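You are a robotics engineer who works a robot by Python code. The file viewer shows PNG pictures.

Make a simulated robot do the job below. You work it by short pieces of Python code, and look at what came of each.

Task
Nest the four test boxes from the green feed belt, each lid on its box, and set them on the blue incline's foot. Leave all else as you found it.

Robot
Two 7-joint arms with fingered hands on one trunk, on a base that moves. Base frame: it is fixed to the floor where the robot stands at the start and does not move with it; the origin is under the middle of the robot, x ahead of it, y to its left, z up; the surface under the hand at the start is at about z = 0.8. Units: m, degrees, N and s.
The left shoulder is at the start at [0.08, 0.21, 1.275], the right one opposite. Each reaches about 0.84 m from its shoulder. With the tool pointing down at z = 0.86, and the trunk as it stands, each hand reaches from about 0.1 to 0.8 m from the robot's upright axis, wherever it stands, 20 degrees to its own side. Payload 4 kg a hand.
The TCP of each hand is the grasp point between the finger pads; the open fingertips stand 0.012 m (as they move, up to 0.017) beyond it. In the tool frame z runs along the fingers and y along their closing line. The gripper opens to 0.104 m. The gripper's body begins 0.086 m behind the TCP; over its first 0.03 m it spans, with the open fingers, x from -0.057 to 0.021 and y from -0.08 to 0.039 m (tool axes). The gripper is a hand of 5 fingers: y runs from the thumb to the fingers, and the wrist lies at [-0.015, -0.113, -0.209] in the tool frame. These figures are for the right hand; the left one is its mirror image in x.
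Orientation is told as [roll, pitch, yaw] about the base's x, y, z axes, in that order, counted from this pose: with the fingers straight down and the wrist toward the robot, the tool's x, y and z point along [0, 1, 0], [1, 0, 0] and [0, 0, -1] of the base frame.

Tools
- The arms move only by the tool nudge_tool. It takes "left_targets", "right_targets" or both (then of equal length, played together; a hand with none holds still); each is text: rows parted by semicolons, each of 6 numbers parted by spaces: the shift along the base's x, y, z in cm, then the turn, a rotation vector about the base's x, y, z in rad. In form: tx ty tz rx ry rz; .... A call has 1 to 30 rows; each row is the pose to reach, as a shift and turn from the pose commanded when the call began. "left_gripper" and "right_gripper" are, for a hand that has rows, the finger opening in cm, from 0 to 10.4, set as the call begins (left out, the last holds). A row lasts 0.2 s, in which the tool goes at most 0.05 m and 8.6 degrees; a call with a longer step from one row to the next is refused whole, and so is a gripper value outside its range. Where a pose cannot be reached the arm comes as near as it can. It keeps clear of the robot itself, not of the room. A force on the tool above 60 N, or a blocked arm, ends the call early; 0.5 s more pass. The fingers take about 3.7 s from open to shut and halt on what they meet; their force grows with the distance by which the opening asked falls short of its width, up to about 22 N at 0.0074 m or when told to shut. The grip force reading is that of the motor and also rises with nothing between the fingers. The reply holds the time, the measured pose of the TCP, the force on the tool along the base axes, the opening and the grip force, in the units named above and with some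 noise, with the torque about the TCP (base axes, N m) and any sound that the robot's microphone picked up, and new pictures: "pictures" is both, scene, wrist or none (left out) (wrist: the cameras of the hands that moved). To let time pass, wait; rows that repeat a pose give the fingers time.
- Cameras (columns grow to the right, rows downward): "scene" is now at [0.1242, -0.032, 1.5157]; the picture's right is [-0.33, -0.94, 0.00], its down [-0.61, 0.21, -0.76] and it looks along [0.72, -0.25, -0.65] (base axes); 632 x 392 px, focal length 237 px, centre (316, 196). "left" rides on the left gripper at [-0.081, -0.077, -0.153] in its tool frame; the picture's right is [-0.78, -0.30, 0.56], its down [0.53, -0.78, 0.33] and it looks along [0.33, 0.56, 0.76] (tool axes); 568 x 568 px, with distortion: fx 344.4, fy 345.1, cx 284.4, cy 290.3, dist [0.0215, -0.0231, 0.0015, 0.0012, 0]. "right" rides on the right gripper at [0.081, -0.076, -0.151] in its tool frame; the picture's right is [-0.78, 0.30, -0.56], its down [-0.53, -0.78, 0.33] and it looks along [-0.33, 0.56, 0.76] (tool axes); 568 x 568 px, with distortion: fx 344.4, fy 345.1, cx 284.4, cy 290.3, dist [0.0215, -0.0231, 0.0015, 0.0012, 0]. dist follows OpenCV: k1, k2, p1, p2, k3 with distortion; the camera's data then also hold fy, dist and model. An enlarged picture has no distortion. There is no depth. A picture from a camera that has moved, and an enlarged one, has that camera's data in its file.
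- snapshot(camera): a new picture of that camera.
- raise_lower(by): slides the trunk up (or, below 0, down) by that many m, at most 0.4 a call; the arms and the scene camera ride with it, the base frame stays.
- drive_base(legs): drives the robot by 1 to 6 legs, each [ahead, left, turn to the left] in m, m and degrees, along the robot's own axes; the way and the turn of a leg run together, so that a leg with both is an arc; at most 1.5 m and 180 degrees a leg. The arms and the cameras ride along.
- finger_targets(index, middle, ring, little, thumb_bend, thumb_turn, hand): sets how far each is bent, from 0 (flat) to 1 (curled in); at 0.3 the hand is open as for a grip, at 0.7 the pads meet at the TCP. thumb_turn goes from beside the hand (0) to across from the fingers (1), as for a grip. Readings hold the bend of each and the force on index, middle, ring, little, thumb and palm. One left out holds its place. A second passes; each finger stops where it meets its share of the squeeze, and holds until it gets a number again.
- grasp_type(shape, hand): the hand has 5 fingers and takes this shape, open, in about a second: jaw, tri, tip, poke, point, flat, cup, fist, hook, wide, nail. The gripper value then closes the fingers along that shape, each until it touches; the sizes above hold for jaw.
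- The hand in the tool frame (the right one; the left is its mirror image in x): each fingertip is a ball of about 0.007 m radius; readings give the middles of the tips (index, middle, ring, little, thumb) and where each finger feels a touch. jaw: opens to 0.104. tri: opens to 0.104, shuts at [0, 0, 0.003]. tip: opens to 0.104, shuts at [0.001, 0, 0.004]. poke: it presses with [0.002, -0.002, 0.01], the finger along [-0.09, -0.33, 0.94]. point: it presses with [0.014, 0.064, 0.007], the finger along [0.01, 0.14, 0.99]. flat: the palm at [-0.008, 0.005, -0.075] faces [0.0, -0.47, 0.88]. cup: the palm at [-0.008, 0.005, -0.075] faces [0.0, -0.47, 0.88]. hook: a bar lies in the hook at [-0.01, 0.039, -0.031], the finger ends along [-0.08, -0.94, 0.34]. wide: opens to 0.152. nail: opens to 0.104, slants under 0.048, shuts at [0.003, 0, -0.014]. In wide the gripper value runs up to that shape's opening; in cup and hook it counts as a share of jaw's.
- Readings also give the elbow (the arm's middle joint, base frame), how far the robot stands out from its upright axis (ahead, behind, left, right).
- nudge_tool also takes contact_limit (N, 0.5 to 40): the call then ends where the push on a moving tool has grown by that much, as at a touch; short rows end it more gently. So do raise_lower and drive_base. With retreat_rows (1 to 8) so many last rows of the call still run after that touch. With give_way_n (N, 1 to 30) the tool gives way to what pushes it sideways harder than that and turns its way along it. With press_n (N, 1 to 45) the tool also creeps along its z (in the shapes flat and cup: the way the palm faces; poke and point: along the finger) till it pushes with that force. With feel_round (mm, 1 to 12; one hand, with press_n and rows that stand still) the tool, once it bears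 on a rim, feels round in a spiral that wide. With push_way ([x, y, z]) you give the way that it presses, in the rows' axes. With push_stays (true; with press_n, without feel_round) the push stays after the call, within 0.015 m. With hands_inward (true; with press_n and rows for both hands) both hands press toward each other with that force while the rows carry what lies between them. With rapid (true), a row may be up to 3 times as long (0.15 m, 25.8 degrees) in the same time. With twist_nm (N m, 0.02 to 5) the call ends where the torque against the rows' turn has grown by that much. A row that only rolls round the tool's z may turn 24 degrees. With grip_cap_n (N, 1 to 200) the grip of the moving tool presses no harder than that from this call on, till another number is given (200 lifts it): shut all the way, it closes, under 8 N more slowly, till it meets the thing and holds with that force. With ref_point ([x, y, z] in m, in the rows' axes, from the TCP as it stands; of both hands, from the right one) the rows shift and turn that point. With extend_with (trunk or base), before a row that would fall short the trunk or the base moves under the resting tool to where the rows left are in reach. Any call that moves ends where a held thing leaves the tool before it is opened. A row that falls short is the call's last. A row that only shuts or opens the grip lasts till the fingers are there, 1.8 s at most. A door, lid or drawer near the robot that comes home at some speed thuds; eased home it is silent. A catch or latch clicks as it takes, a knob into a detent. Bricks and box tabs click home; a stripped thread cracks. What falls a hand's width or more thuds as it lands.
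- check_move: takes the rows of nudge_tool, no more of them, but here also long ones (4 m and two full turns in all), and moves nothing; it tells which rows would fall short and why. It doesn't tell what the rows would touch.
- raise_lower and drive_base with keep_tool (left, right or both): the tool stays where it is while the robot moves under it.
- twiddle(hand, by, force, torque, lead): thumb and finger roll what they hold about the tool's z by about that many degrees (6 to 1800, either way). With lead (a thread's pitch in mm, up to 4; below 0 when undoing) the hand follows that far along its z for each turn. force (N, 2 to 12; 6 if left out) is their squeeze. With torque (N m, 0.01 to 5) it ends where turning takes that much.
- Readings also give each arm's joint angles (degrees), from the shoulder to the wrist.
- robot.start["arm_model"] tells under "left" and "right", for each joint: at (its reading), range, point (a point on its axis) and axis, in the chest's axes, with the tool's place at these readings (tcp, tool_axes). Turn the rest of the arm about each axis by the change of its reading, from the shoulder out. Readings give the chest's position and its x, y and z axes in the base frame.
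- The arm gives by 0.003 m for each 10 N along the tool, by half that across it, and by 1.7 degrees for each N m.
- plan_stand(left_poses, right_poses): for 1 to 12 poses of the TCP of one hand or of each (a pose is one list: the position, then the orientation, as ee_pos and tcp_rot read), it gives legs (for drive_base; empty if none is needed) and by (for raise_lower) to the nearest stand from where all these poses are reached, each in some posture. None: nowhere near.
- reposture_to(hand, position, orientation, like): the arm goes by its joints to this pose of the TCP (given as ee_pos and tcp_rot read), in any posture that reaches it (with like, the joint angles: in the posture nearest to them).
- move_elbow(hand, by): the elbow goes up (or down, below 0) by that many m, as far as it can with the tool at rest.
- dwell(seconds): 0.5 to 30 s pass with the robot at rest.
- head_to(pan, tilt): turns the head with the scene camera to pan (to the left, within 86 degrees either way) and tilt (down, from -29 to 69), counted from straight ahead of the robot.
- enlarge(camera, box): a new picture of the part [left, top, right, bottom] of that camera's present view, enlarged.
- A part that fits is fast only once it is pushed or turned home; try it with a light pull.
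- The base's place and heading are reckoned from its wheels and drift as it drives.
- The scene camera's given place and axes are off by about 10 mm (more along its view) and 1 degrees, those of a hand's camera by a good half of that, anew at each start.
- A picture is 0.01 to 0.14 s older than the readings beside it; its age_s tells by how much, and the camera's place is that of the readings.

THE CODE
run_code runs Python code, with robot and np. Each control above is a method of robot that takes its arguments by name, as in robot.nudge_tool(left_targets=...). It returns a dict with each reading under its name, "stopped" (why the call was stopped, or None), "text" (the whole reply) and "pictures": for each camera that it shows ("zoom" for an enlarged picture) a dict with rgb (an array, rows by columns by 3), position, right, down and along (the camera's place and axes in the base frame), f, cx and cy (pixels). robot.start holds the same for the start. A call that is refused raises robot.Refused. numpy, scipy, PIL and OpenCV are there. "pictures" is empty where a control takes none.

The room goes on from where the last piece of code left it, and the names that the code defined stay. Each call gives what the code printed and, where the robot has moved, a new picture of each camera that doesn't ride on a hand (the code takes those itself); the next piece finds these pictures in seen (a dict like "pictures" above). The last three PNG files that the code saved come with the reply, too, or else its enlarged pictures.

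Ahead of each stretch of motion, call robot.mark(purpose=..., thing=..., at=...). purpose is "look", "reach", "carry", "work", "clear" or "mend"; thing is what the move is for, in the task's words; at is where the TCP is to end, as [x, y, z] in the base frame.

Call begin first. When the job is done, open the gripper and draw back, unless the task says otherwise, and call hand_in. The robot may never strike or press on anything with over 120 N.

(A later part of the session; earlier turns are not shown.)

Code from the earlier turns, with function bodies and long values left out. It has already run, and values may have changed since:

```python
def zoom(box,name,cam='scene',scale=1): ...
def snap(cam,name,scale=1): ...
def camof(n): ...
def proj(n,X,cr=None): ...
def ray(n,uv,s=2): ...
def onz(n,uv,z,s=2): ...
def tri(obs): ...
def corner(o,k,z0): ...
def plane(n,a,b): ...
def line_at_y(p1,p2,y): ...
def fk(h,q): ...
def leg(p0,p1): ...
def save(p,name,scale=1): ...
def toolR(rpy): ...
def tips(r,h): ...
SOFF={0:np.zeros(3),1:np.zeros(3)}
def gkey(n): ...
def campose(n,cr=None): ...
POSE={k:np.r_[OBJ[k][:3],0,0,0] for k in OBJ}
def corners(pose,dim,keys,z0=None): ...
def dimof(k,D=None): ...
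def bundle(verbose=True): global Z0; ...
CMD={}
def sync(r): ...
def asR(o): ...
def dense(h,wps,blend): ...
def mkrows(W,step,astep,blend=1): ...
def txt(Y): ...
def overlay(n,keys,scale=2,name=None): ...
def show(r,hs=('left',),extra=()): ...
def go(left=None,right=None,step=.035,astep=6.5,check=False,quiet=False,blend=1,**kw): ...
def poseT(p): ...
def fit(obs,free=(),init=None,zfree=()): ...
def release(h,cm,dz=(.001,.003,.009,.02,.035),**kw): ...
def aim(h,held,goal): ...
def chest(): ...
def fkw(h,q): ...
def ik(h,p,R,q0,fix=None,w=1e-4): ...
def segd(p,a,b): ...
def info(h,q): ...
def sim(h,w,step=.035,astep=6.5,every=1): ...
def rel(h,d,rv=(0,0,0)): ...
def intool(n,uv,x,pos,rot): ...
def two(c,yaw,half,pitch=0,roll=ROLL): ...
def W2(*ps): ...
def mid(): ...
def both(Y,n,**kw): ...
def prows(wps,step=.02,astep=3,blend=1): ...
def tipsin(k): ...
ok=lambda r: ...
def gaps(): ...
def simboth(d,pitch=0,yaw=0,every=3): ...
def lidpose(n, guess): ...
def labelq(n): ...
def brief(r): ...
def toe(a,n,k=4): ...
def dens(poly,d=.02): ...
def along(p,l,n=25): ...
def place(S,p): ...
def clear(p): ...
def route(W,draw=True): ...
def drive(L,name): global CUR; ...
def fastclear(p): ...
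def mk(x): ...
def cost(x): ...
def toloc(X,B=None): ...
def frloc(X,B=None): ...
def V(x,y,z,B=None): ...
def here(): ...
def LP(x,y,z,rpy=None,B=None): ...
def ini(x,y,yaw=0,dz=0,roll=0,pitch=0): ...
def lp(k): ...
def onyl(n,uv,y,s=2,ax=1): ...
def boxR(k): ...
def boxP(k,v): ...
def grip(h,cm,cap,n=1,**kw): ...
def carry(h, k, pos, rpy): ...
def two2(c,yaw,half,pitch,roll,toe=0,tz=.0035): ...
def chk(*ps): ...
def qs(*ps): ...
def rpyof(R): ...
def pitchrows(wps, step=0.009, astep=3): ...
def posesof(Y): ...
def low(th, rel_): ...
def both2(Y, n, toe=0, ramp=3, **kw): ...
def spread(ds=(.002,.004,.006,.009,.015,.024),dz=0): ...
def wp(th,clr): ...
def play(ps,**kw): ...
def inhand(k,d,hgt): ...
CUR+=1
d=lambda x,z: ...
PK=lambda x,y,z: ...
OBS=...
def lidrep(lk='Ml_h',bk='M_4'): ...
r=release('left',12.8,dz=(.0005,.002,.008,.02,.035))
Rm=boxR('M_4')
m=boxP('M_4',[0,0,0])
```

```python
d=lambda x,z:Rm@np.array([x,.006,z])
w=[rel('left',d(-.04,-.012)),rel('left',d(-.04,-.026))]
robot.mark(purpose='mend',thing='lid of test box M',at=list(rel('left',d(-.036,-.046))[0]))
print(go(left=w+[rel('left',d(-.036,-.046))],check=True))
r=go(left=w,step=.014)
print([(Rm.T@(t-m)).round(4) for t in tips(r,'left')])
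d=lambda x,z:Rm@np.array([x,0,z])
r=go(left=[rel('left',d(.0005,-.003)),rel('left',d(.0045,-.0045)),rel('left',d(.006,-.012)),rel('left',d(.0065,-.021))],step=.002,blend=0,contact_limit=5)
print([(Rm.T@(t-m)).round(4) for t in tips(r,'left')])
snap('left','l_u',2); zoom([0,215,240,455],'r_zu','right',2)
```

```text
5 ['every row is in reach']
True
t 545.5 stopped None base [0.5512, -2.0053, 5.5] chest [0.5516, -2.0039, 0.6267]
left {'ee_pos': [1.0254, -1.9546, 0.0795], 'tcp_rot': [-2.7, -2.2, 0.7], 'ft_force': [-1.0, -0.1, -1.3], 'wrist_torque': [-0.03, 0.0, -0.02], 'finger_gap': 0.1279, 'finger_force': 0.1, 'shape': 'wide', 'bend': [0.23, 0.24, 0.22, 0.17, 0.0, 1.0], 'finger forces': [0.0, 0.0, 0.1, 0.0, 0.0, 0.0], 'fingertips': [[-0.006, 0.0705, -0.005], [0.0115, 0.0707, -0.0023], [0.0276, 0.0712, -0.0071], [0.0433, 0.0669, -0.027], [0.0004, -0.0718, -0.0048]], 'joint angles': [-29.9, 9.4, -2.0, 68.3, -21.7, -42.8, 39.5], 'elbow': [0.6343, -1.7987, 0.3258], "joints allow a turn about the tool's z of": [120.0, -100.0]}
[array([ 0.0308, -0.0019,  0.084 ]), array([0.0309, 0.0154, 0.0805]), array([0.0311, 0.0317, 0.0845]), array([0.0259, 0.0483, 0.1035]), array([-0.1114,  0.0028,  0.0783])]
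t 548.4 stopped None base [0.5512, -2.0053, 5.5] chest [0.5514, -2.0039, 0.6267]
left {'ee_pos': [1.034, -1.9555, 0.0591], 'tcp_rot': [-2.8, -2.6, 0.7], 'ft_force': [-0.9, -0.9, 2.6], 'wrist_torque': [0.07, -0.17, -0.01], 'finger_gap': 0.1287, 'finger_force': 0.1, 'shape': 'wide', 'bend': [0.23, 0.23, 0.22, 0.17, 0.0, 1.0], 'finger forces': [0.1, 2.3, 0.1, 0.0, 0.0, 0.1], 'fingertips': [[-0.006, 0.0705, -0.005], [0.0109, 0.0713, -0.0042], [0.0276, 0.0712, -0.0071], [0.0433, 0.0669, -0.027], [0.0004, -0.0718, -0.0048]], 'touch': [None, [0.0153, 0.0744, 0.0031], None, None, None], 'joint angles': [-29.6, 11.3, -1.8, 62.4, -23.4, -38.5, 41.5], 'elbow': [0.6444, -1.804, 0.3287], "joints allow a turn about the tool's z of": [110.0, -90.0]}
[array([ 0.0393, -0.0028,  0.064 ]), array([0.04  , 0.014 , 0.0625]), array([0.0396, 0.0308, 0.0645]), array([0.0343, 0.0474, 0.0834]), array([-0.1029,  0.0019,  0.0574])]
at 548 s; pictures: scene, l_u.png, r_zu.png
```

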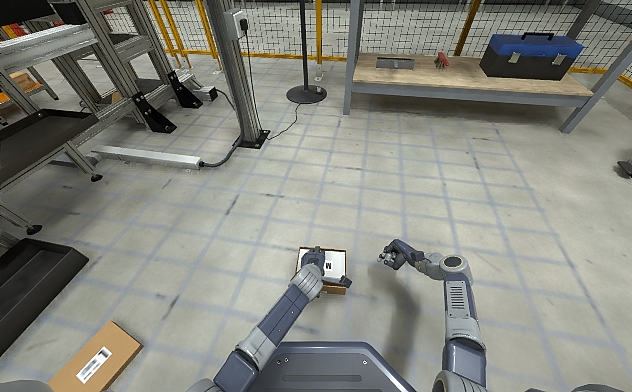

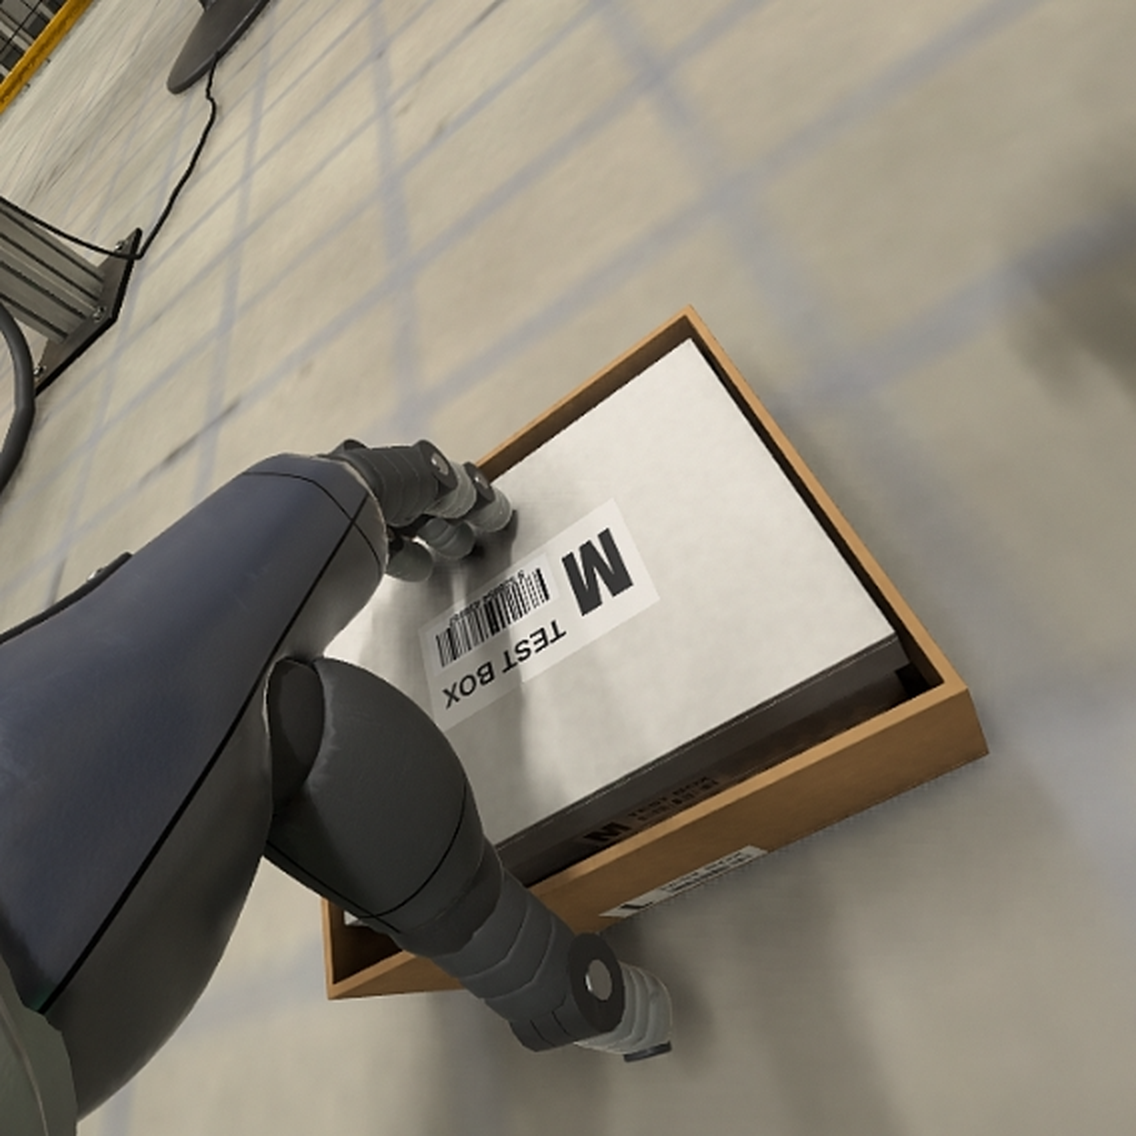

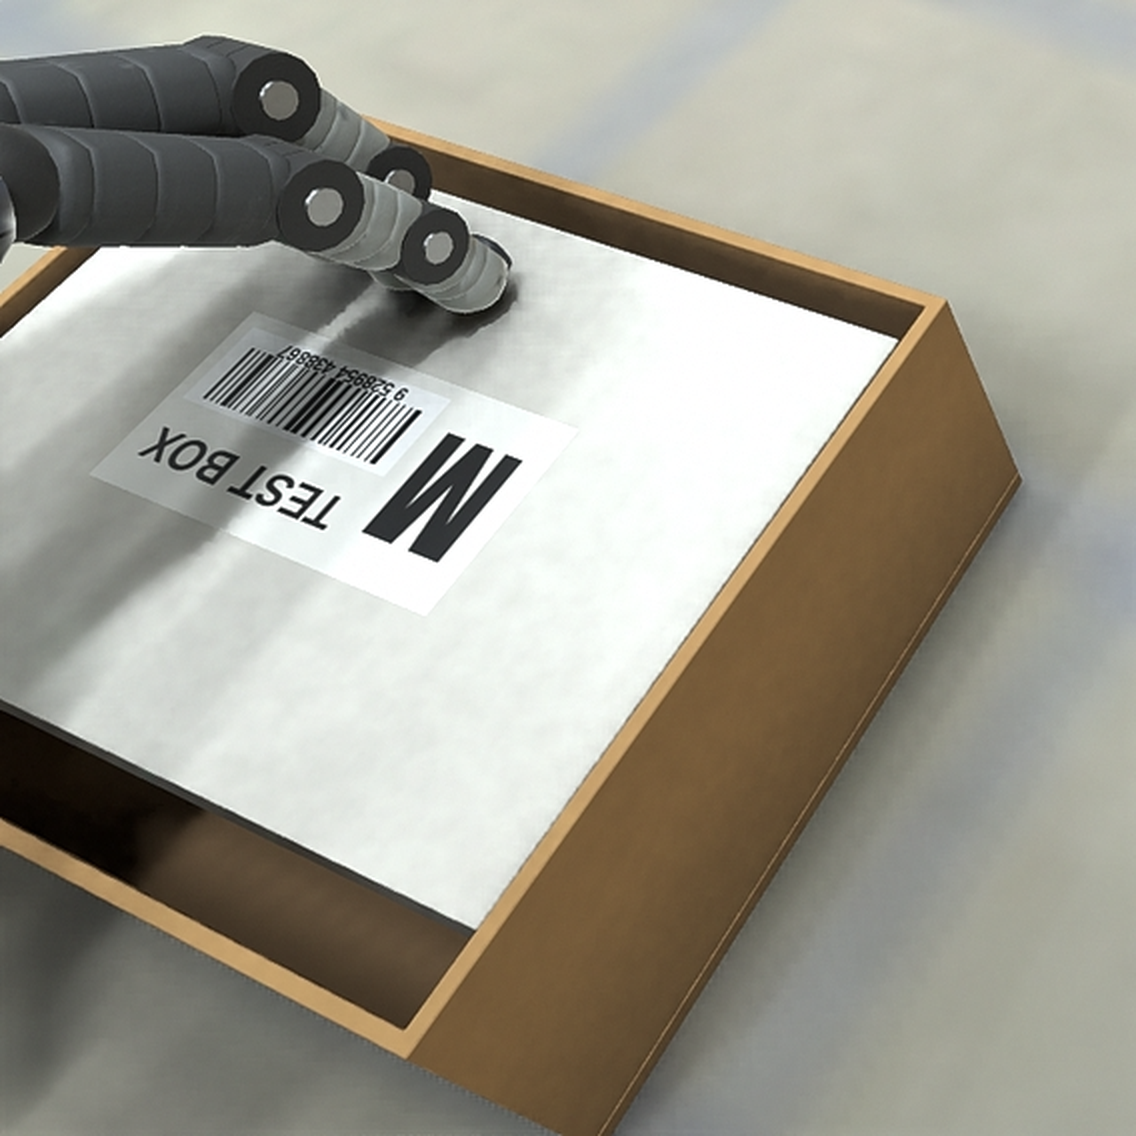

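```python
OBS['Ml_h']={'l_u':{'tFR':(690,338),'tNR':(895,633),'tNL':(345,925)}}
OBS['L_4'].update({'l_u':{'tFR':(690,305),'tNR':(969,688),'tNL':(328,999),'bNR':(989,752)},'r_zu':{'tFR':(948,299),'tNR':(409,1059),'bFR':(1023,481)}})
fit(OBS,free=['Ml_h'],init={'Ml_h':ini(.517,0,-5,.0356)}); lidrep()
for nm,a,b in [('lab FR',(613,498),(581,431)),('lab NR',(660,599),(427,618)),('lab NL',(441,727),(91,473)),('L FR',(690,305),(948,299)),('L NR',(969,688),(409,1059))]:
    X,e=tri([('l_u',a,2),('r_zu',b,2)]); print(nm,X[2].round(4),e)
zoom([30,305,160,392],'z_u','scene',2)
```

```text
[('M_4', 'z_o', 1.2), ('M_4', 'r_zo', 1.0), ('M_4', 'r_zp', 2.2), ('M_4', 'z_p', 1.0), ('L_4', 'z_o', 2.4), ('L_4', 'r_zo', 0.7), ('L_4', 'r_zp', 2.0), ('L_4', 'z_p', 0.7), ('L_4', 'l_p', 0.4), ('L_4', 'l_q', 0.2), ('L_4', 'r_zq', 2.3), ('L_4', 'z_q', 1.1), ('L_4', 'l_r', 0.9), ('L_4', 'r_zr', 2.1), ('L_4', 'z_r', 1.3), ('L_4', 'l_t', 0.8), ('L_4', 'r_zt', 2.8), ('L_4', 'z_t', 0.9), ('L_4', 'l_u', 1.7), ('L_4', 'r_zu', 2.8), ('Ml_h', 'l_u', 0.0)]
M_4 [ 1.0651 -1.9577  0.0034] rpy [-0.01 -0.12  0.05] sd [0.0003 0.0004 0.0002] [0.05 0.06 0.08]
L_4 [ 1.0617 -1.9568 -0.0015] rpy [-0.18  0.05  0.17] sd [0.0003 0.0003 0.0002] [0.04 0.05 0.05]
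Ml_h [ 1.0654 -1.9568  0.0372] rpy [0.1  0.15 0.44] sd [0.0007 0.0005 0.0005] [0.74 0.74 0.25]
centre [0.0004 0.0009 0.0338]
FL [  4.2   5.6 -16.9]
FR [  5.4  -3.  -17.3]
NL [ -4.6   4.8 -16.4]
NR [ -3.5  -3.8 -16.7]
lab FR 0.0572 [array([0.1, 0. ]), array([-0. , -0.1])]
lab NR 0.0578 [array([0.5, 0.3]), array([-0.1, -0.8])]
lab NL 0.0608 [array([0., 0.]), array([-0. , -0.1])]
L FR 0.0604 [array([-0.5, -0.3]), array([0.3, 1. ])]
L NR 0.0607 [array([-1.3, -0.9]), array([-0.5,  2.2])]
at 548 s; pictures: z_u.png
```

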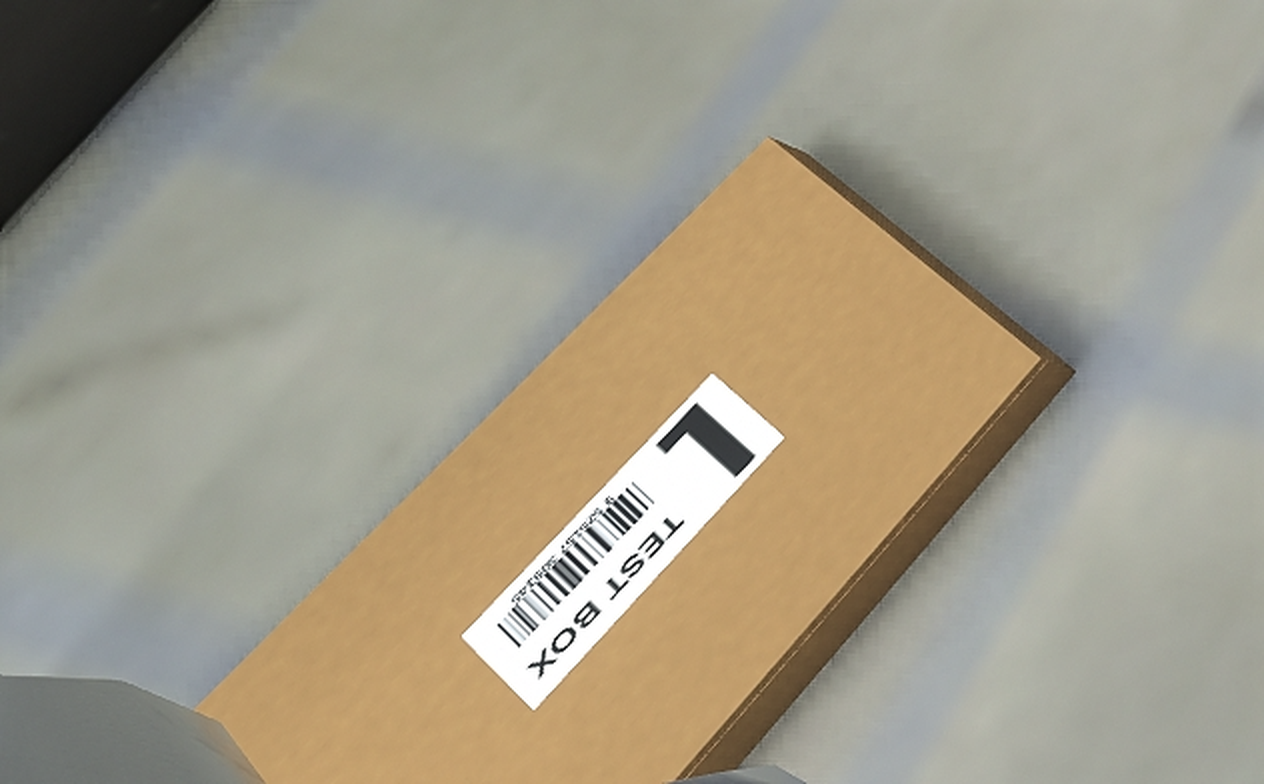

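```python
lab=[onz('z_u',p,.021) for p in[(713,373),(785,437),(535,711),(461,635)]]; cl=np.mean(lab,0); v=lab[3]+lab[2]-lab[0]-lab[1]; yl=np.degrees(np.arctan2(v[1],v[0]))-90
print(cl,yl)
B6=np.r_[cl[:2]-V(.525,0,0,[0,0,yl])[:2],yl]; l=leg(here(),B6); print(B6,l)
hv=two(LP(.525,0,.105)[0],here()[2],.125)
robot.mark(purpose='mend',thing='lid of test box L',at=[cl[0],cl[1],.012])
r=go(left=[rel('left',V(.004,0,.045)),hv['left']],right=[rel('right',V(0,0,0)),hv['right']],step=.03,astep=6)
for h in('left','right'): r=robot.grasp_type(shape='tip',hand=h)
r=robot.drive_base(legs=[l]); CUR+=1; SOFF[CUR]=np.zeros(3); sync(r); show(r,('left','right'))
snap('left','l_v',2); snap('right','r_v',2); zoom([265,225,375,315],'z_v','scene',2)
```

```text
[ 0.7165 -1.3233  0.021 ] 68.48538434201072
[ 0.5239 -1.8117 68.4854] [0.0997, 0.18, 62.99]
t 550.8 stopped None base [0.5512, -2.0053, 5.5] chest [0.5517, -2.0035, 0.6267]
left {'ee_pos': [1.0629, -1.8291, 0.1072], 'tcp_rot': [-38.1, 0.1, 5.4], 'ft_force': [-0.6, 0.1, 0.1], 'wrist_torque': [0.0, 0.02, 0.03], 'finger_gap': 0.1276, 'finger_force': 0.1, 'shape': 'wide', 'bend': [0.23, 0.24, 0.22, 0.16, 0.0, 1.0], 'finger forces': [0.1, 0.0, 0.0, 0.0, 0.1, 0.0], 'fingertips': [[-0.006, 0.0705, -0.005], [0.0113, 0.0713, -0.0031], [0.0276, 0.0712, -0.0071], [0.0433, 0.0669, -0.027], [0.0004, -0.0718, -0.0048]], 'joint angles': [-0.3, 12.4, 13.1, 61.4, 49.7, -49.5, -25.6], 'elbow': [0.6546, -1.7869, 0.3326], "joints allow a turn about the tool's z of": [60.0, -130.0]}
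right {'ee_pos': [1.0863, -2.0798, 0.1075], 'tcp_rot': [38.4, 0.0, 5.7], 'ft_force': [-1.0, 0.0, -0.5], 'wrist_torque': [0.05, 0.01, 0.03], 'finger_gap': 0.0004, 'finger_force': 0.1, 'shape': 'poke', 'bend': [0.71, 0.93, 0.95, 0.96, 1.0, 1.0], 'finger forces': [0.1, 0.0, 0.0, 0.0, 0.0, 0.1], 'fingertips': [[0.0032, 0.0006, 0.0033], [-0.0092, -0.0041, -0.047], [-0.0253, -0.007, -0.0554], [-0.0372, -0.008, -0.0606], [0.006, -0.0025, -0.0411]], 'joint angles': [13.6, 12.5, -4.7, 61.0, 53.5, -48.0, -23.9], 'elbow': [0.6945, -2.2161, 0.3296], "joints allow a turn about the tool's z of": [130.0, -60.0]}
t 556.1 stopped None base [0.517, -1.8098, 70.9] chest [0.5176, -1.811, 0.6275]
left {'ee_pos': [0.5718, -1.2719, 0.1079], 'tcp_rot': [-38.0, 0.0, 70.9], 'ft_force': [0.9, -0.2, -0.6], 'wrist_torque': [-0.02, 0.0, -0.01], 'finger_gap': 0.0908, 'finger_force': 0.0, 'shape': 'tip', 'bend': [0.32, 0.93, 0.95, 0.96, 0.34, 0.97], 'finger forces': [0.0, 0.0, 0.0, 0.0, 0.1, 0.0], 'fingertips': [[-0.0001, 0.058, 0.0017], [0.009, -0.0042, -0.0469], [0.0247, -0.0065, -0.055], [0.0361, -0.0077, -0.0618], [-0.0001, -0.0591, 0.0023]], 'joint angles': [-0.3, 12.4, 13.0, 61.6, 49.5, -49.5, -25.4], 'elbow': [0.3666, -1.6288, 0.3274]}
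right {'ee_pos': [0.8096, -1.3554, 0.1083], 'tcp_rot': [38.3, 0.0, 71.1], 'ft_force': [0.1, 0.4, -0.3], 'wrist_torque': [0.0, -0.01, 0.01], 'finger_gap': 0.1001, 'finger_force': 0.1, 'shape': 'tip', 'bend': [0.3, 0.93, 0.95, 0.96, 0.14, 0.97], 'finger forces': [0.0, 0.1, 0.0, 0.0, 0.0, 0.0], 'fingertips': [[0.0, 0.0602, 0.002], [-0.0092, -0.0041, -0.047], [-0.0253, -0.007, -0.0554], [-0.0357, -0.0081, -0.0611], [0.0, -0.0599, 0.0018]], 'joint angles': [13.6, 12.5, -4.7, 61.1, 53.4, -48.1, -23.8], 'elbow': [0.768, -1.7688, 0.3289]}
at 558 s; pictures: scene, l_v.png, r_v.png, z_v.png
```

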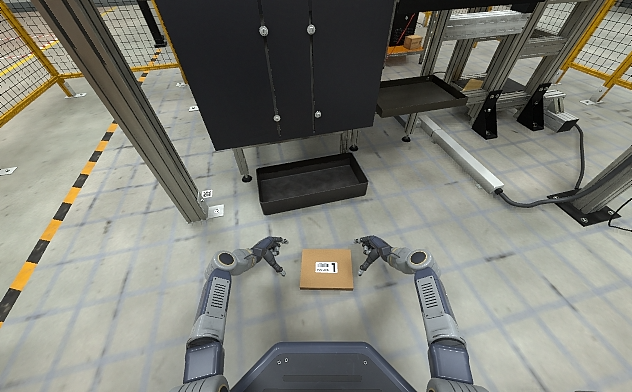

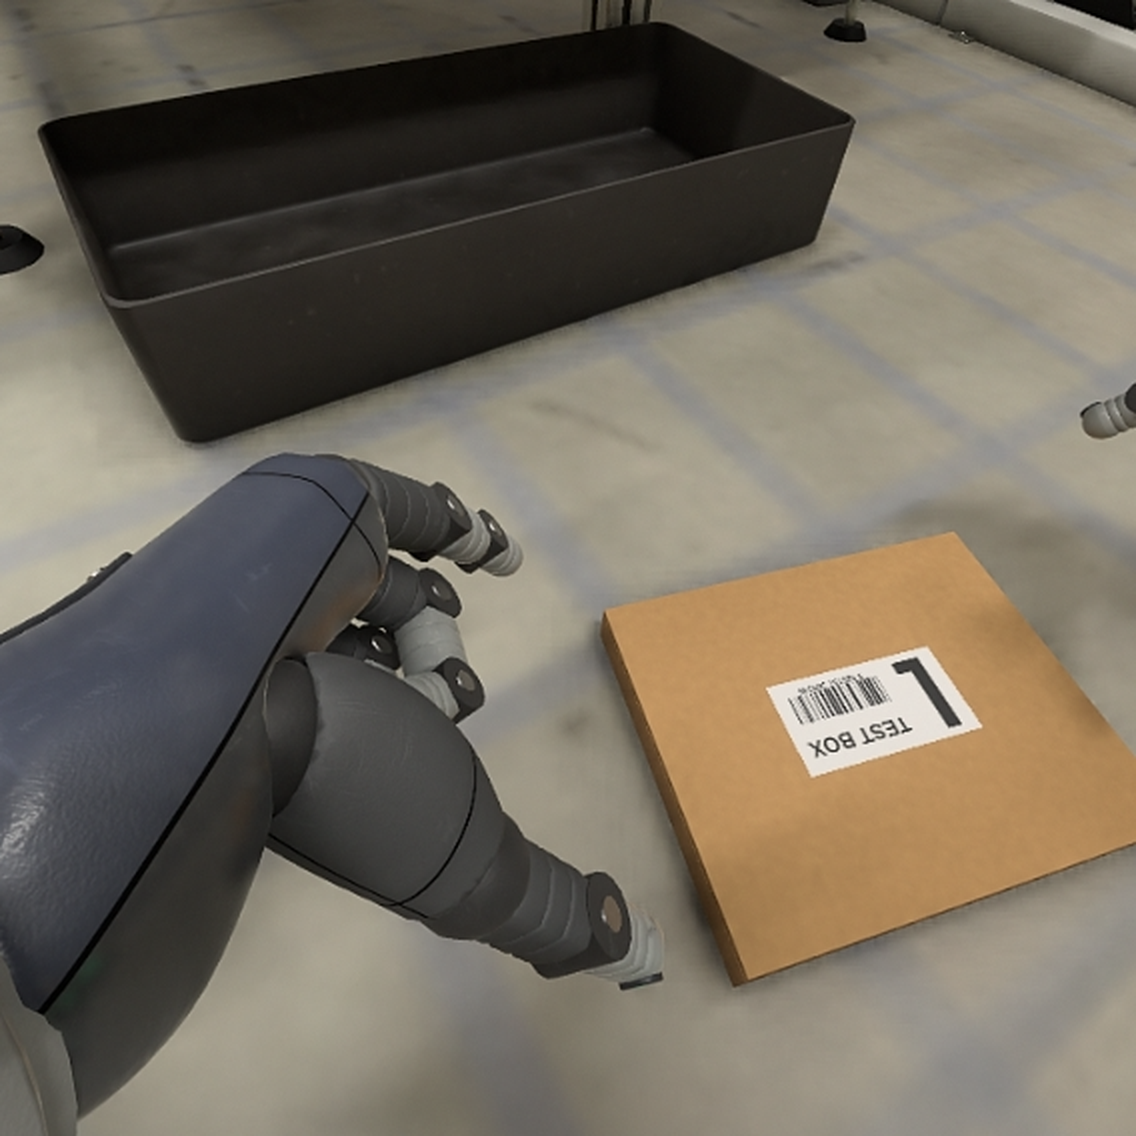

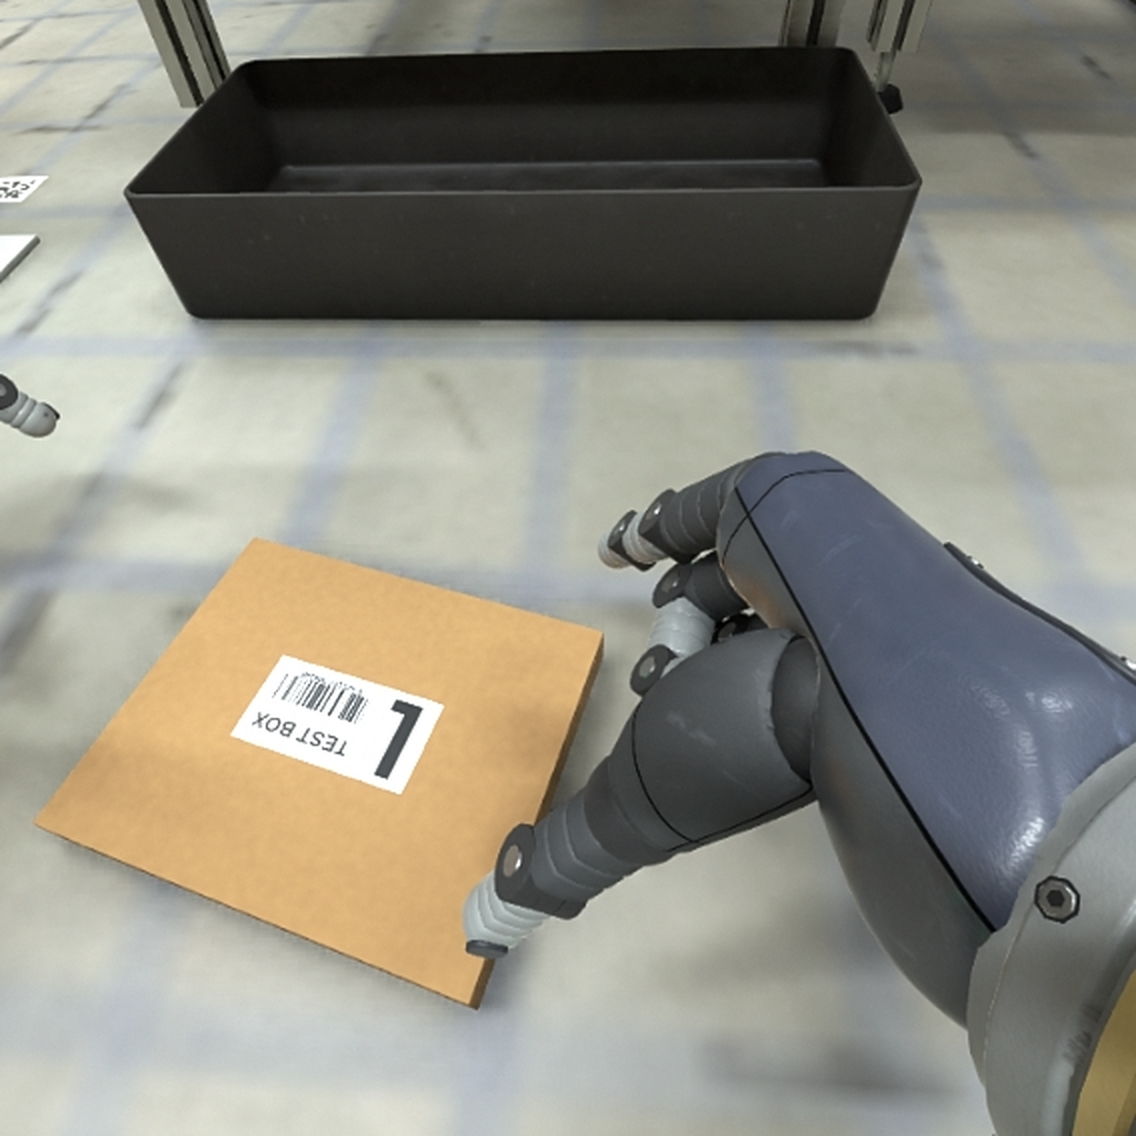

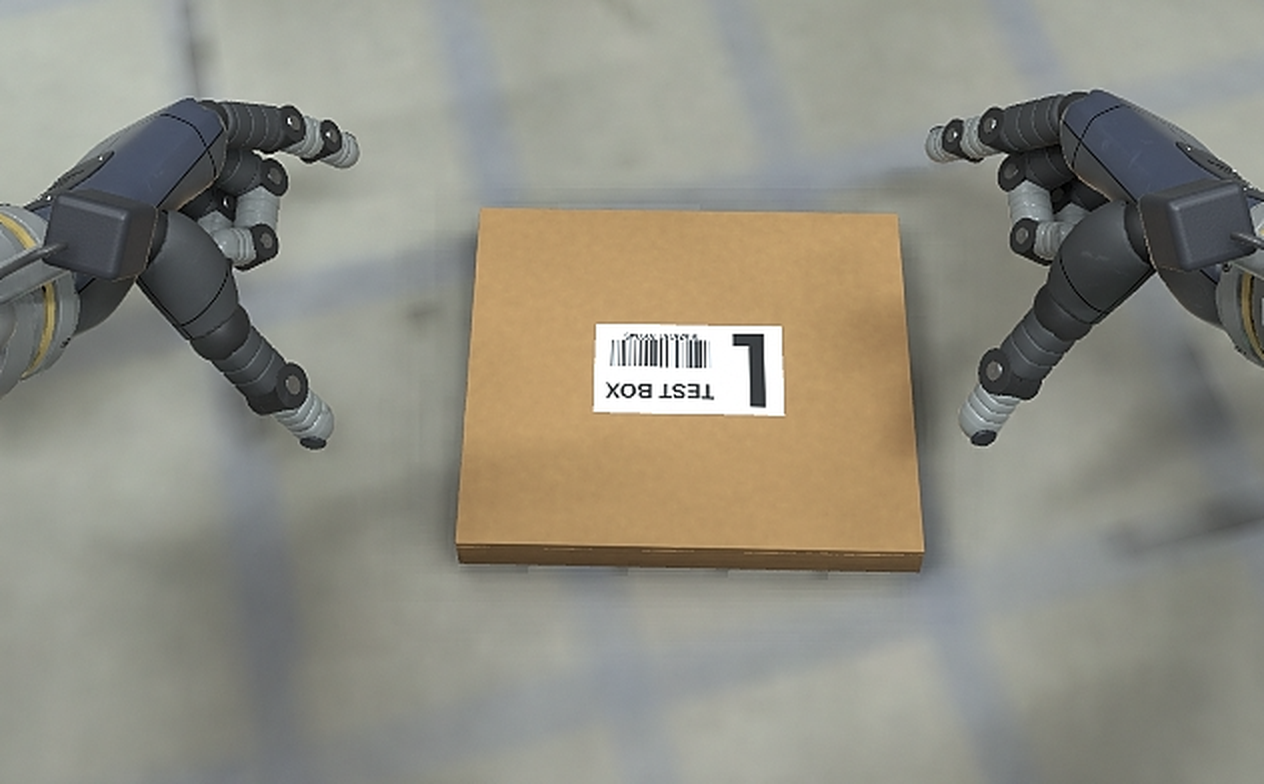

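```python
fit({'Ll_6':{'l_v':{'tFL':(605,611),'tFR':(953,531),'tNL':(748,980),'bNL':(735,987)},'r_v':{'tFL':(254,537),'tFR':(603,633),'tNL':(35,823),'tNR':(469,1005)},'z_v':{'tFL':(481,208),'tFR':(898,214),'tNL':(456,543),'tNR':(924,551)}}},init={'Ll_6':ini(.52,-.02,-1.3)})
lp('Ll_6')
c=boxP('Ll_6',[0,0,0]); yl=np.degrees(POSE['Ll_6'][2])
a=two([c[0],c[1],.045],yl,.113); b=two([c[0],c[1],.0115],yl,.1065)
print(chk(a,b)); qs(a,b)
r=go(**W2(a,b),step=.016,left_gripper=10.4,right_gripper=10.4,grip_cap_n=200)
Rl=boxR('Ll_6')
for h in('left','right'): print(h,[(Rl.T@(t-c)).round(4) for t in tips(r,h)[[0,4]]])
snap('left','l_w',2); snap('right','r_w',2)
```

```text
[('Ll_6', 'l_v', 1.6), ('Ll_6', 'r_v', 2.8), ('Ll_6', 'z_v', 0.7)]
Ll_6 [ 0.7091 -1.3194 -0.0002] rpy [-0.01 -0.   69.54] sd [0.0006 0.0007 0.0002] [0.06 0.06 0.09]
Ll_6 local [ 0.5262 -0.021  -0.0002] roll,pitch,yaw [-0.01 -0.   -1.36]
['every row is in reach']
left [ -3.  18.  14.  42.  59. -40. -40.] 0.0 elbow [0.15 0.2  0.34] wrist [0.42 0.24 0.2 ] 0.117
left [ -3.  23.  17.  28.  67. -36. -54.] 0.0 elbow [0.18 0.2  0.34] wrist [0.42 0.23 0.17] 0.117
right [ 12.  17.  -2.  44.  64. -40. -40.] 0.0 elbow [ 0.14 -0.23  0.33] wrist [ 0.41 -0.27  0.2 ] 0.117
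right [  9.  21.   1.  30.  74. -37. -52.] 0.0 elbow [ 0.16 -0.22  0.34] wrist [ 0.41 -0.27  0.17] 0.117
t 562.4 stopped None base [0.5171, -1.8098, 70.9] chest [0.5176, -1.8109, 0.6275]
left {'ee_pos': [0.611, -1.2838, 0.0106], 'tcp_rot': [-38.2, 0.2, 69.8], 'ft_force': [-0.3, -0.1, 0.2], 'wrist_torque': [0.01, 0.03, 0.02], 'finger_gap': 0.0908, 'finger_force': 0.0, 'shape': 'tip', 'bend': [0.32, 0.93, 0.95, 0.96, 0.34, 0.97], 'finger forces': [0.0, 0.0, 0.0, 0.0, 0.0, 0.0], 'fingertips': [[-0.0001, 0.058, 0.0017], [0.009, -0.0042, -0.0469], [0.0247, -0.0065, -0.055], [0.0361, -0.0077, -0.0618], [-0.0001, -0.0591, 0.0023]], 'joint angles': [-3.1, 22.0, 14.8, 29.6, 67.5, -35.8, -52.2], 'elbow': [0.3853, -1.5815, 0.3421], "joints allow a turn about the tool's z of": [20.0, -10.0]}
right {'ee_pos': [0.8099, -1.3558, 0.0129], 'tcp_rot': [38.1, -0.2, 69.6], 'ft_force': [0.6, 0.0, 0.9], 'wrist_torque': [-0.02, 0.03, 0.01], 'finger_gap': 0.1001, 'finger_force': 0.0, 'shape': 'tip', 'bend': [0.3, 0.93, 0.95, 0.96, 0.14, 0.97], 'finger forces': [0.0, 0.1, 0.0, 0.0, 0.0, 0.1], 'fingertips': [[0.0, 0.0602, 0.002], [-0.0092, -0.0041, -0.047], [-0.0253, -0.007, -0.0554], [-0.0357, -0.0081, -0.0611], [0.0, -0.0599, 0.0018]], 'joint angles': [10.2, 20.0, -1.0, 32.1, 74.0, -36.8, -51.9], 'elbow': [0.7869, -1.7297, 0.3391], "joints allow a turn about the tool's z of": [10.0, -20.0]}
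left [array([0.0571, 0.1035, 0.0093]), array([-0.06  ,  0.1026,  0.0092])]
right [array([ 0.0614, -0.1059,  0.0117]), array([-0.0587, -0.1061,  0.0114])]
at 563 s; pictures: scene, l_w.png, r_w.png
```

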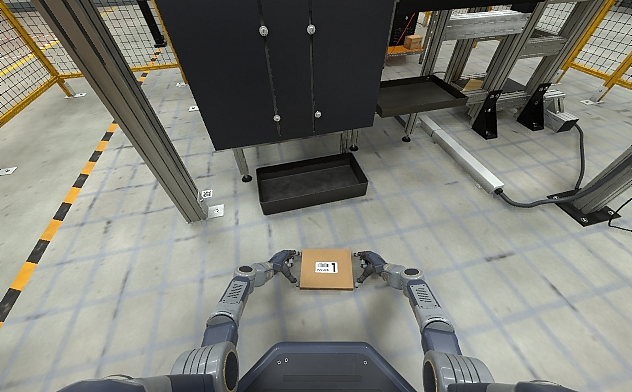

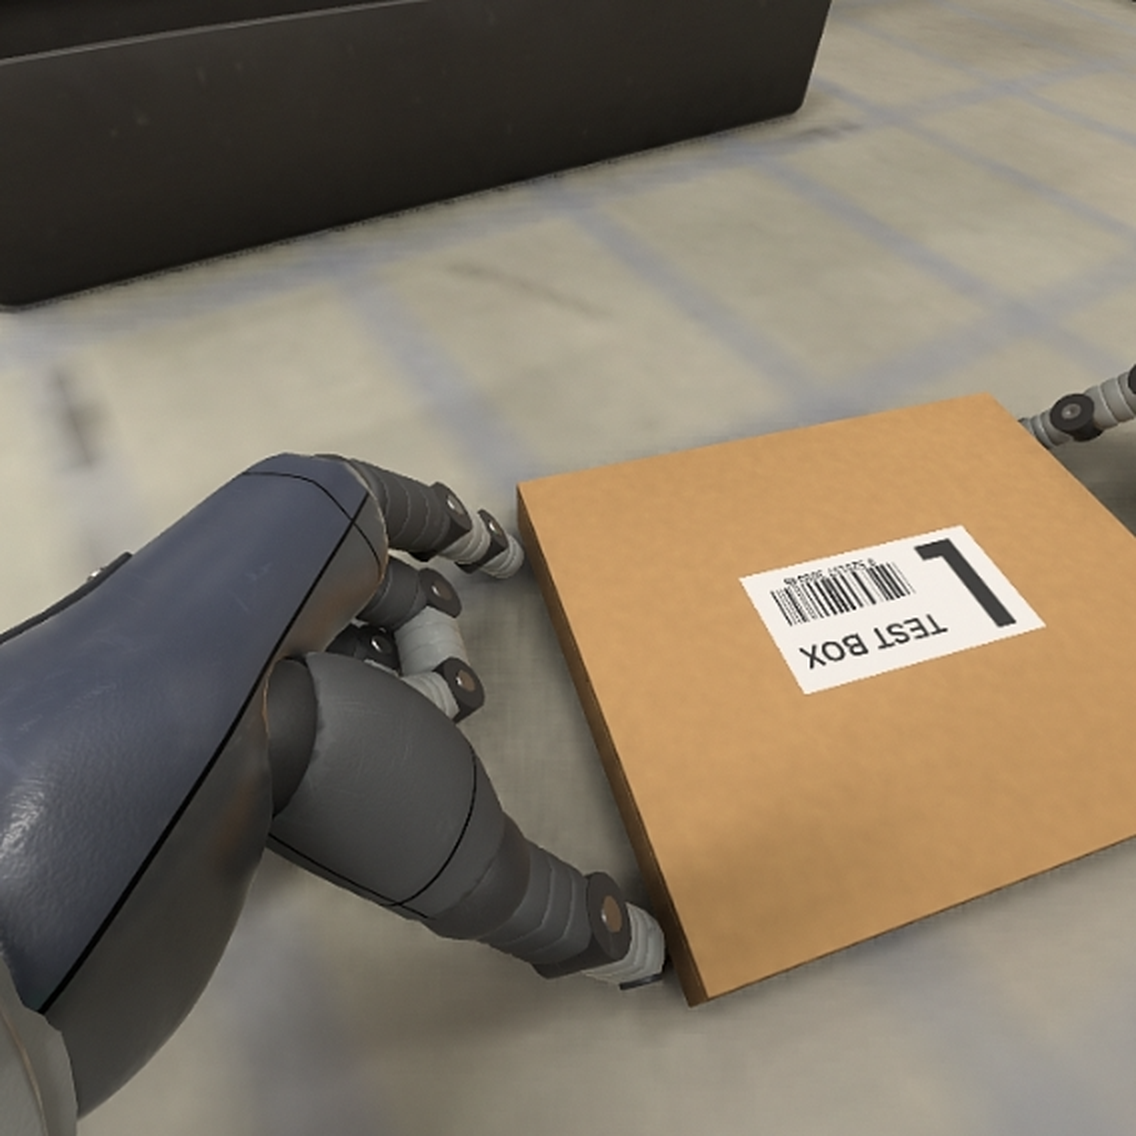

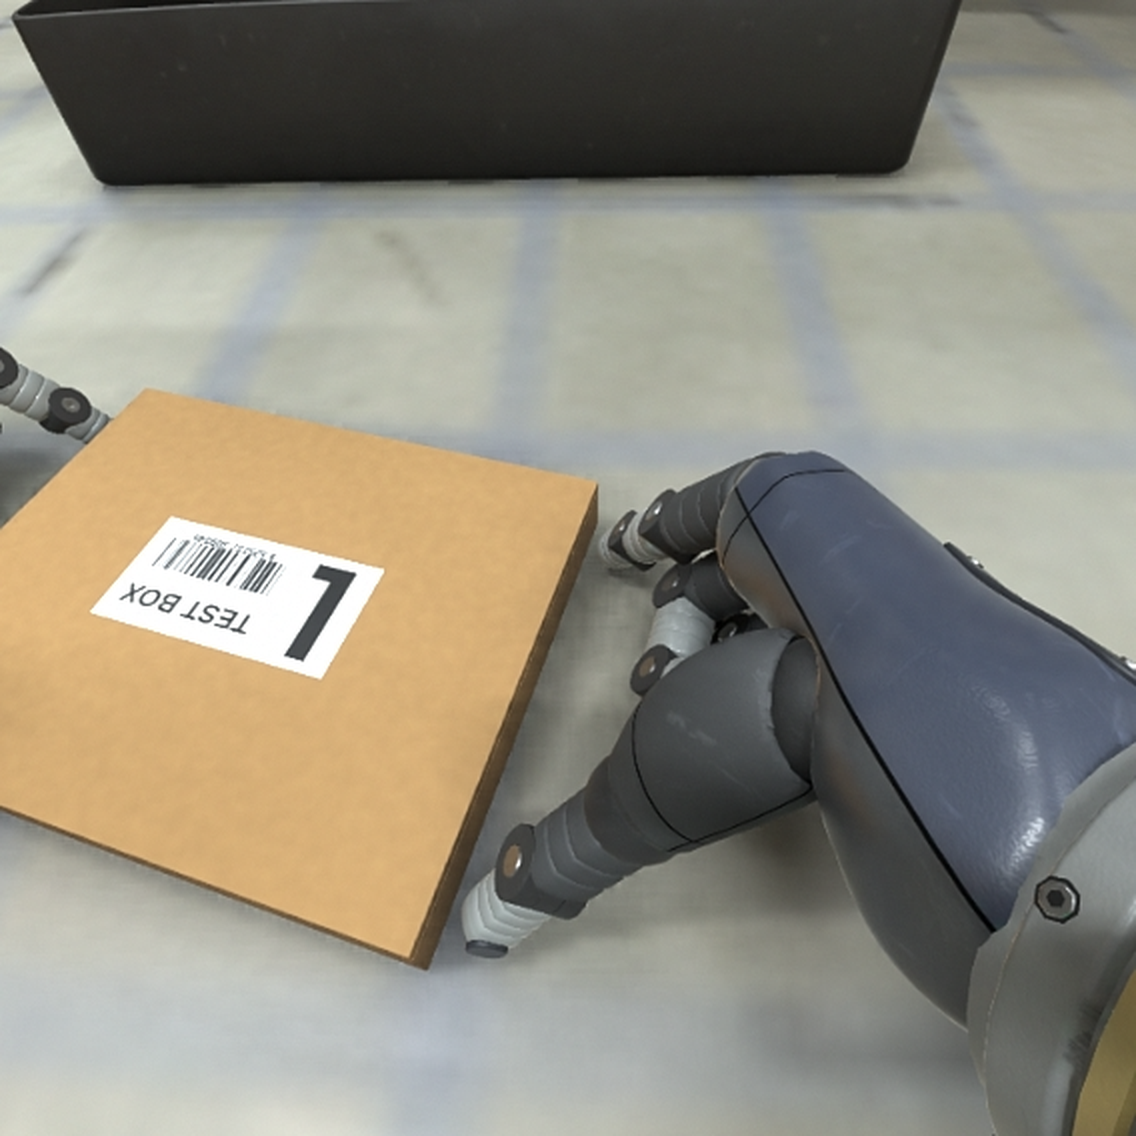

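```python
r=go(left=[rel('left',Rl@[0,-.0015,.0018])],right=[rel('right',Rl@[0,.0045,0])],step=.003,blend=0)
r=both(np.zeros((3,6)),16); brief(r)
for h in('left','right'): print(h,[(Rl.T@(t-c)).round(4) for t in tips(r,h)[[0,4]]])
if ok(r):
    Y=np.zeros((4,6)); Y[:,2]=[.002,.006,.011,.014]
    r=both2(Y,16)
snap('left','l_x',2); snap('right','r_x',2)
```

```text
t 566.2 stopped None base [0.5171, -1.8098, 70.9] chest [0.5176, -1.8109, 0.6275]
left {'ee_pos': [0.6104, -1.2825, 0.0137], 'tcp_rot': [-38.2, 0.2, 69.8], 'ft_force': [-0.5, 0.4, -0.7], 'wrist_torque': [-0.02, 0.03, -0.02], 'finger_gap': 0.0908, 'finger_force': 0.0, 'shape': 'tip', 'bend': [0.32, 0.93, 0.95, 0.96, 0.34, 0.97], 'finger forces': [0.1, 0.0, 0.0, 0.0, 0.1, 0.0], 'fingertips': [[-0.0001, 0.058, 0.0017], [0.009, -0.0042, -0.0469], [0.0247, -0.0065, -0.055], [0.0361, -0.0077, -0.0618], [-0.0001, -0.0591, 0.0023]], 'joint angles': [-3.3, 21.8, 14.6, 30.4, 67.0, -35.8, -51.3], 'elbow': [0.3847, -1.5778, 0.3402], "joints allow a turn about the tool's z of": [20.0, 0.0]}
right {'ee_pos': [0.8055, -1.3562, 0.0128], 'tcp_rot': [38.1, -0.2, 69.6], 'ft_force': [0.9, 0.7, -0.6], 'wrist_torque': [-0.02, -0.02, 0.02], 'finger_gap': 0.1001, 'finger_force': 0.1, 'shape': 'tip', 'bend': [0.3, 0.93, 0.95, 0.96, 0.14, 0.97], 'finger forces': [0.0, 0.0, 0.0, 0.0, 0.0, 0.0], 'fingertips': [[0.0, 0.0602, 0.002], [-0.0092, -0.0041, -0.047], [-0.0253, -0.007, -0.0554], [-0.0357, -0.0081, -0.0611], [0.0, -0.0599, 0.0018]], 'joint angles': [9.5, 19.8, -1.1, 32.3, 74.2, -36.2, -51.4], 'elbow': [0.7797, -1.7351, 0.3374], "joints allow a turn about the tool's z of": [10.0, -20.0]}
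t 567.3 stopped None base [0.5171, -1.8099, 70.9] chest [0.5175, -1.8111, 0.6275]
left {'ee_pos': [0.6171, -1.2833, 0.0147], 'tcp_rot': [-37.7, 0.2, 69.9], 'ft_force': [-13.2, 3.2, 1.8], 'mean force': [-8.09, 1.43, 2.53], 'wrist_torque': [-0.05, 0.02, 0.0], 'finger_gap': 0.0901, 'finger_force': 0.2, 'shape': 'tip', 'bend': [0.32, 0.93, 0.95, 0.96, 0.34, 1.0], 'finger forces': [6.7, 0.1, 0.0, 0.0, 6.3, 0.0], 'fingertips': [[0.0021, 0.0581, 0.0021], [0.009, -0.0042, -0.0469], [0.0247, -0.0065, -0.055], [0.0361, -0.0077, -0.0618], [0.0039, -0.0609, 0.0007]], 'touch': [[-0.001, 0.0625, 0.0062], None, None, None, [-0.0009, -0.0634, 0.0053]], 'joint angles': [-4.7, 21.5, 14.3, 31.3, 66.7, -34.6, -49.7], 'elbow': [0.3871, -1.5863, 0.3411], "joints allow a turn about the tool's z of": [20.0, 0.0]}
right {'ee_pos': [0.801, -1.3522, 0.0156], 'tcp_rot': [37.7, -0.2, 69.0], 'ft_force': [12.8, -5.4, 0.9], 'mean force': [8.07, -3.55, 1.29], 'wrist_torque': [-0.14, 0.02, -0.03], 'finger_gap': 0.0957, 'finger_force': 0.0, 'shape': 'tip', 'bend': [0.3, 0.93, 0.95, 0.96, 0.35, 1.0], 'finger forces': [7.7, 0.1, 0.0, 0.1, 6.5, 0.0], 'fingertips': [[-0.0024, 0.0571, 0.0011], [-0.0092, -0.0041, -0.047], [-0.0253, -0.007, -0.0554], [-0.0357, -0.0081, -0.0611], [-0.0041, -0.0609, -0.0006]], 'touch': [[0.001, 0.0578, 0.0049], None, None, None, [-0.0003, -0.0647, 0.0051]], 'joint angles': [8.2, 19.4, -1.3, 33.3, 73.9, -34.6, -49.9], 'elbow': [0.7825, -1.7324, 0.3363], "joints allow a turn about the tool's z of": [0.0, -20.0]}
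t 567.3 None [0.5171, -1.8099, 70.9]
  left [-13.2, 3.2, 1.8] ff 6.7 6.3 bend [0.32, 0.34, 1.0] tips [0.0021, 0.0581, 0.0021] [0.0039, -0.0609, 0.0007] touch [[-0.001, 0.0625, 0.0062], [-0.0009, -0.0634, 0.0053]]
  right [12.8, -5.4, 0.9] ff 7.7 6.5 bend [0.3, 0.35, 1.0] tips [-0.0024, 0.0571, 0.0011] [-0.0041, -0.0609, -0.0006] touch [[0.001, 0.0578, 0.0049], [-0.0003, -0.0647, 0.0051]]
left [array([0.0598, 0.0995, 0.0117]), array([-0.0592,  0.1011,  0.0122])]
right [array([ 0.0585, -0.0994,  0.0136]), array([-0.0595, -0.1006,  0.0135])]
t 568.7 None [0.5171, -1.8098, 70.9]
  left [-15.9, 8.5, 0.0] ff 11.4 7.0 bend [0.34, 0.34, 1.0] tips [0.0005, 0.053, 0.0045] [0.0011, -0.0602, 0.0004] touch [[-0.0023, 0.0586, 0.0092], [-0.003, -0.065, 0.0046]]
  right [16.7, -7.7, 0.6] ff 8.8 9.5 bend [0.3, 0.3, 0.98] tips [-0.0008, 0.0589, 0.002] [-0.0015, -0.0603, 0.0014] touch [[0.0039, 0.0607, 0.0055], [0.0029, -0.0641, 0.005]]
 mid [ 0.5282 -0.0204  0.0281] [-37.3, -0.3, 70.4] [37.6, -0.2, 69.0] [-5.0, 19.3, 13.3, 37.2, 63.3, -35.2, -43.9] [9.2, 17.5, -2.3, 38.8, 69.2, -35.9, -43.9] {}
at 570 s; pictures: scene, l_x.png, r_x.png
```

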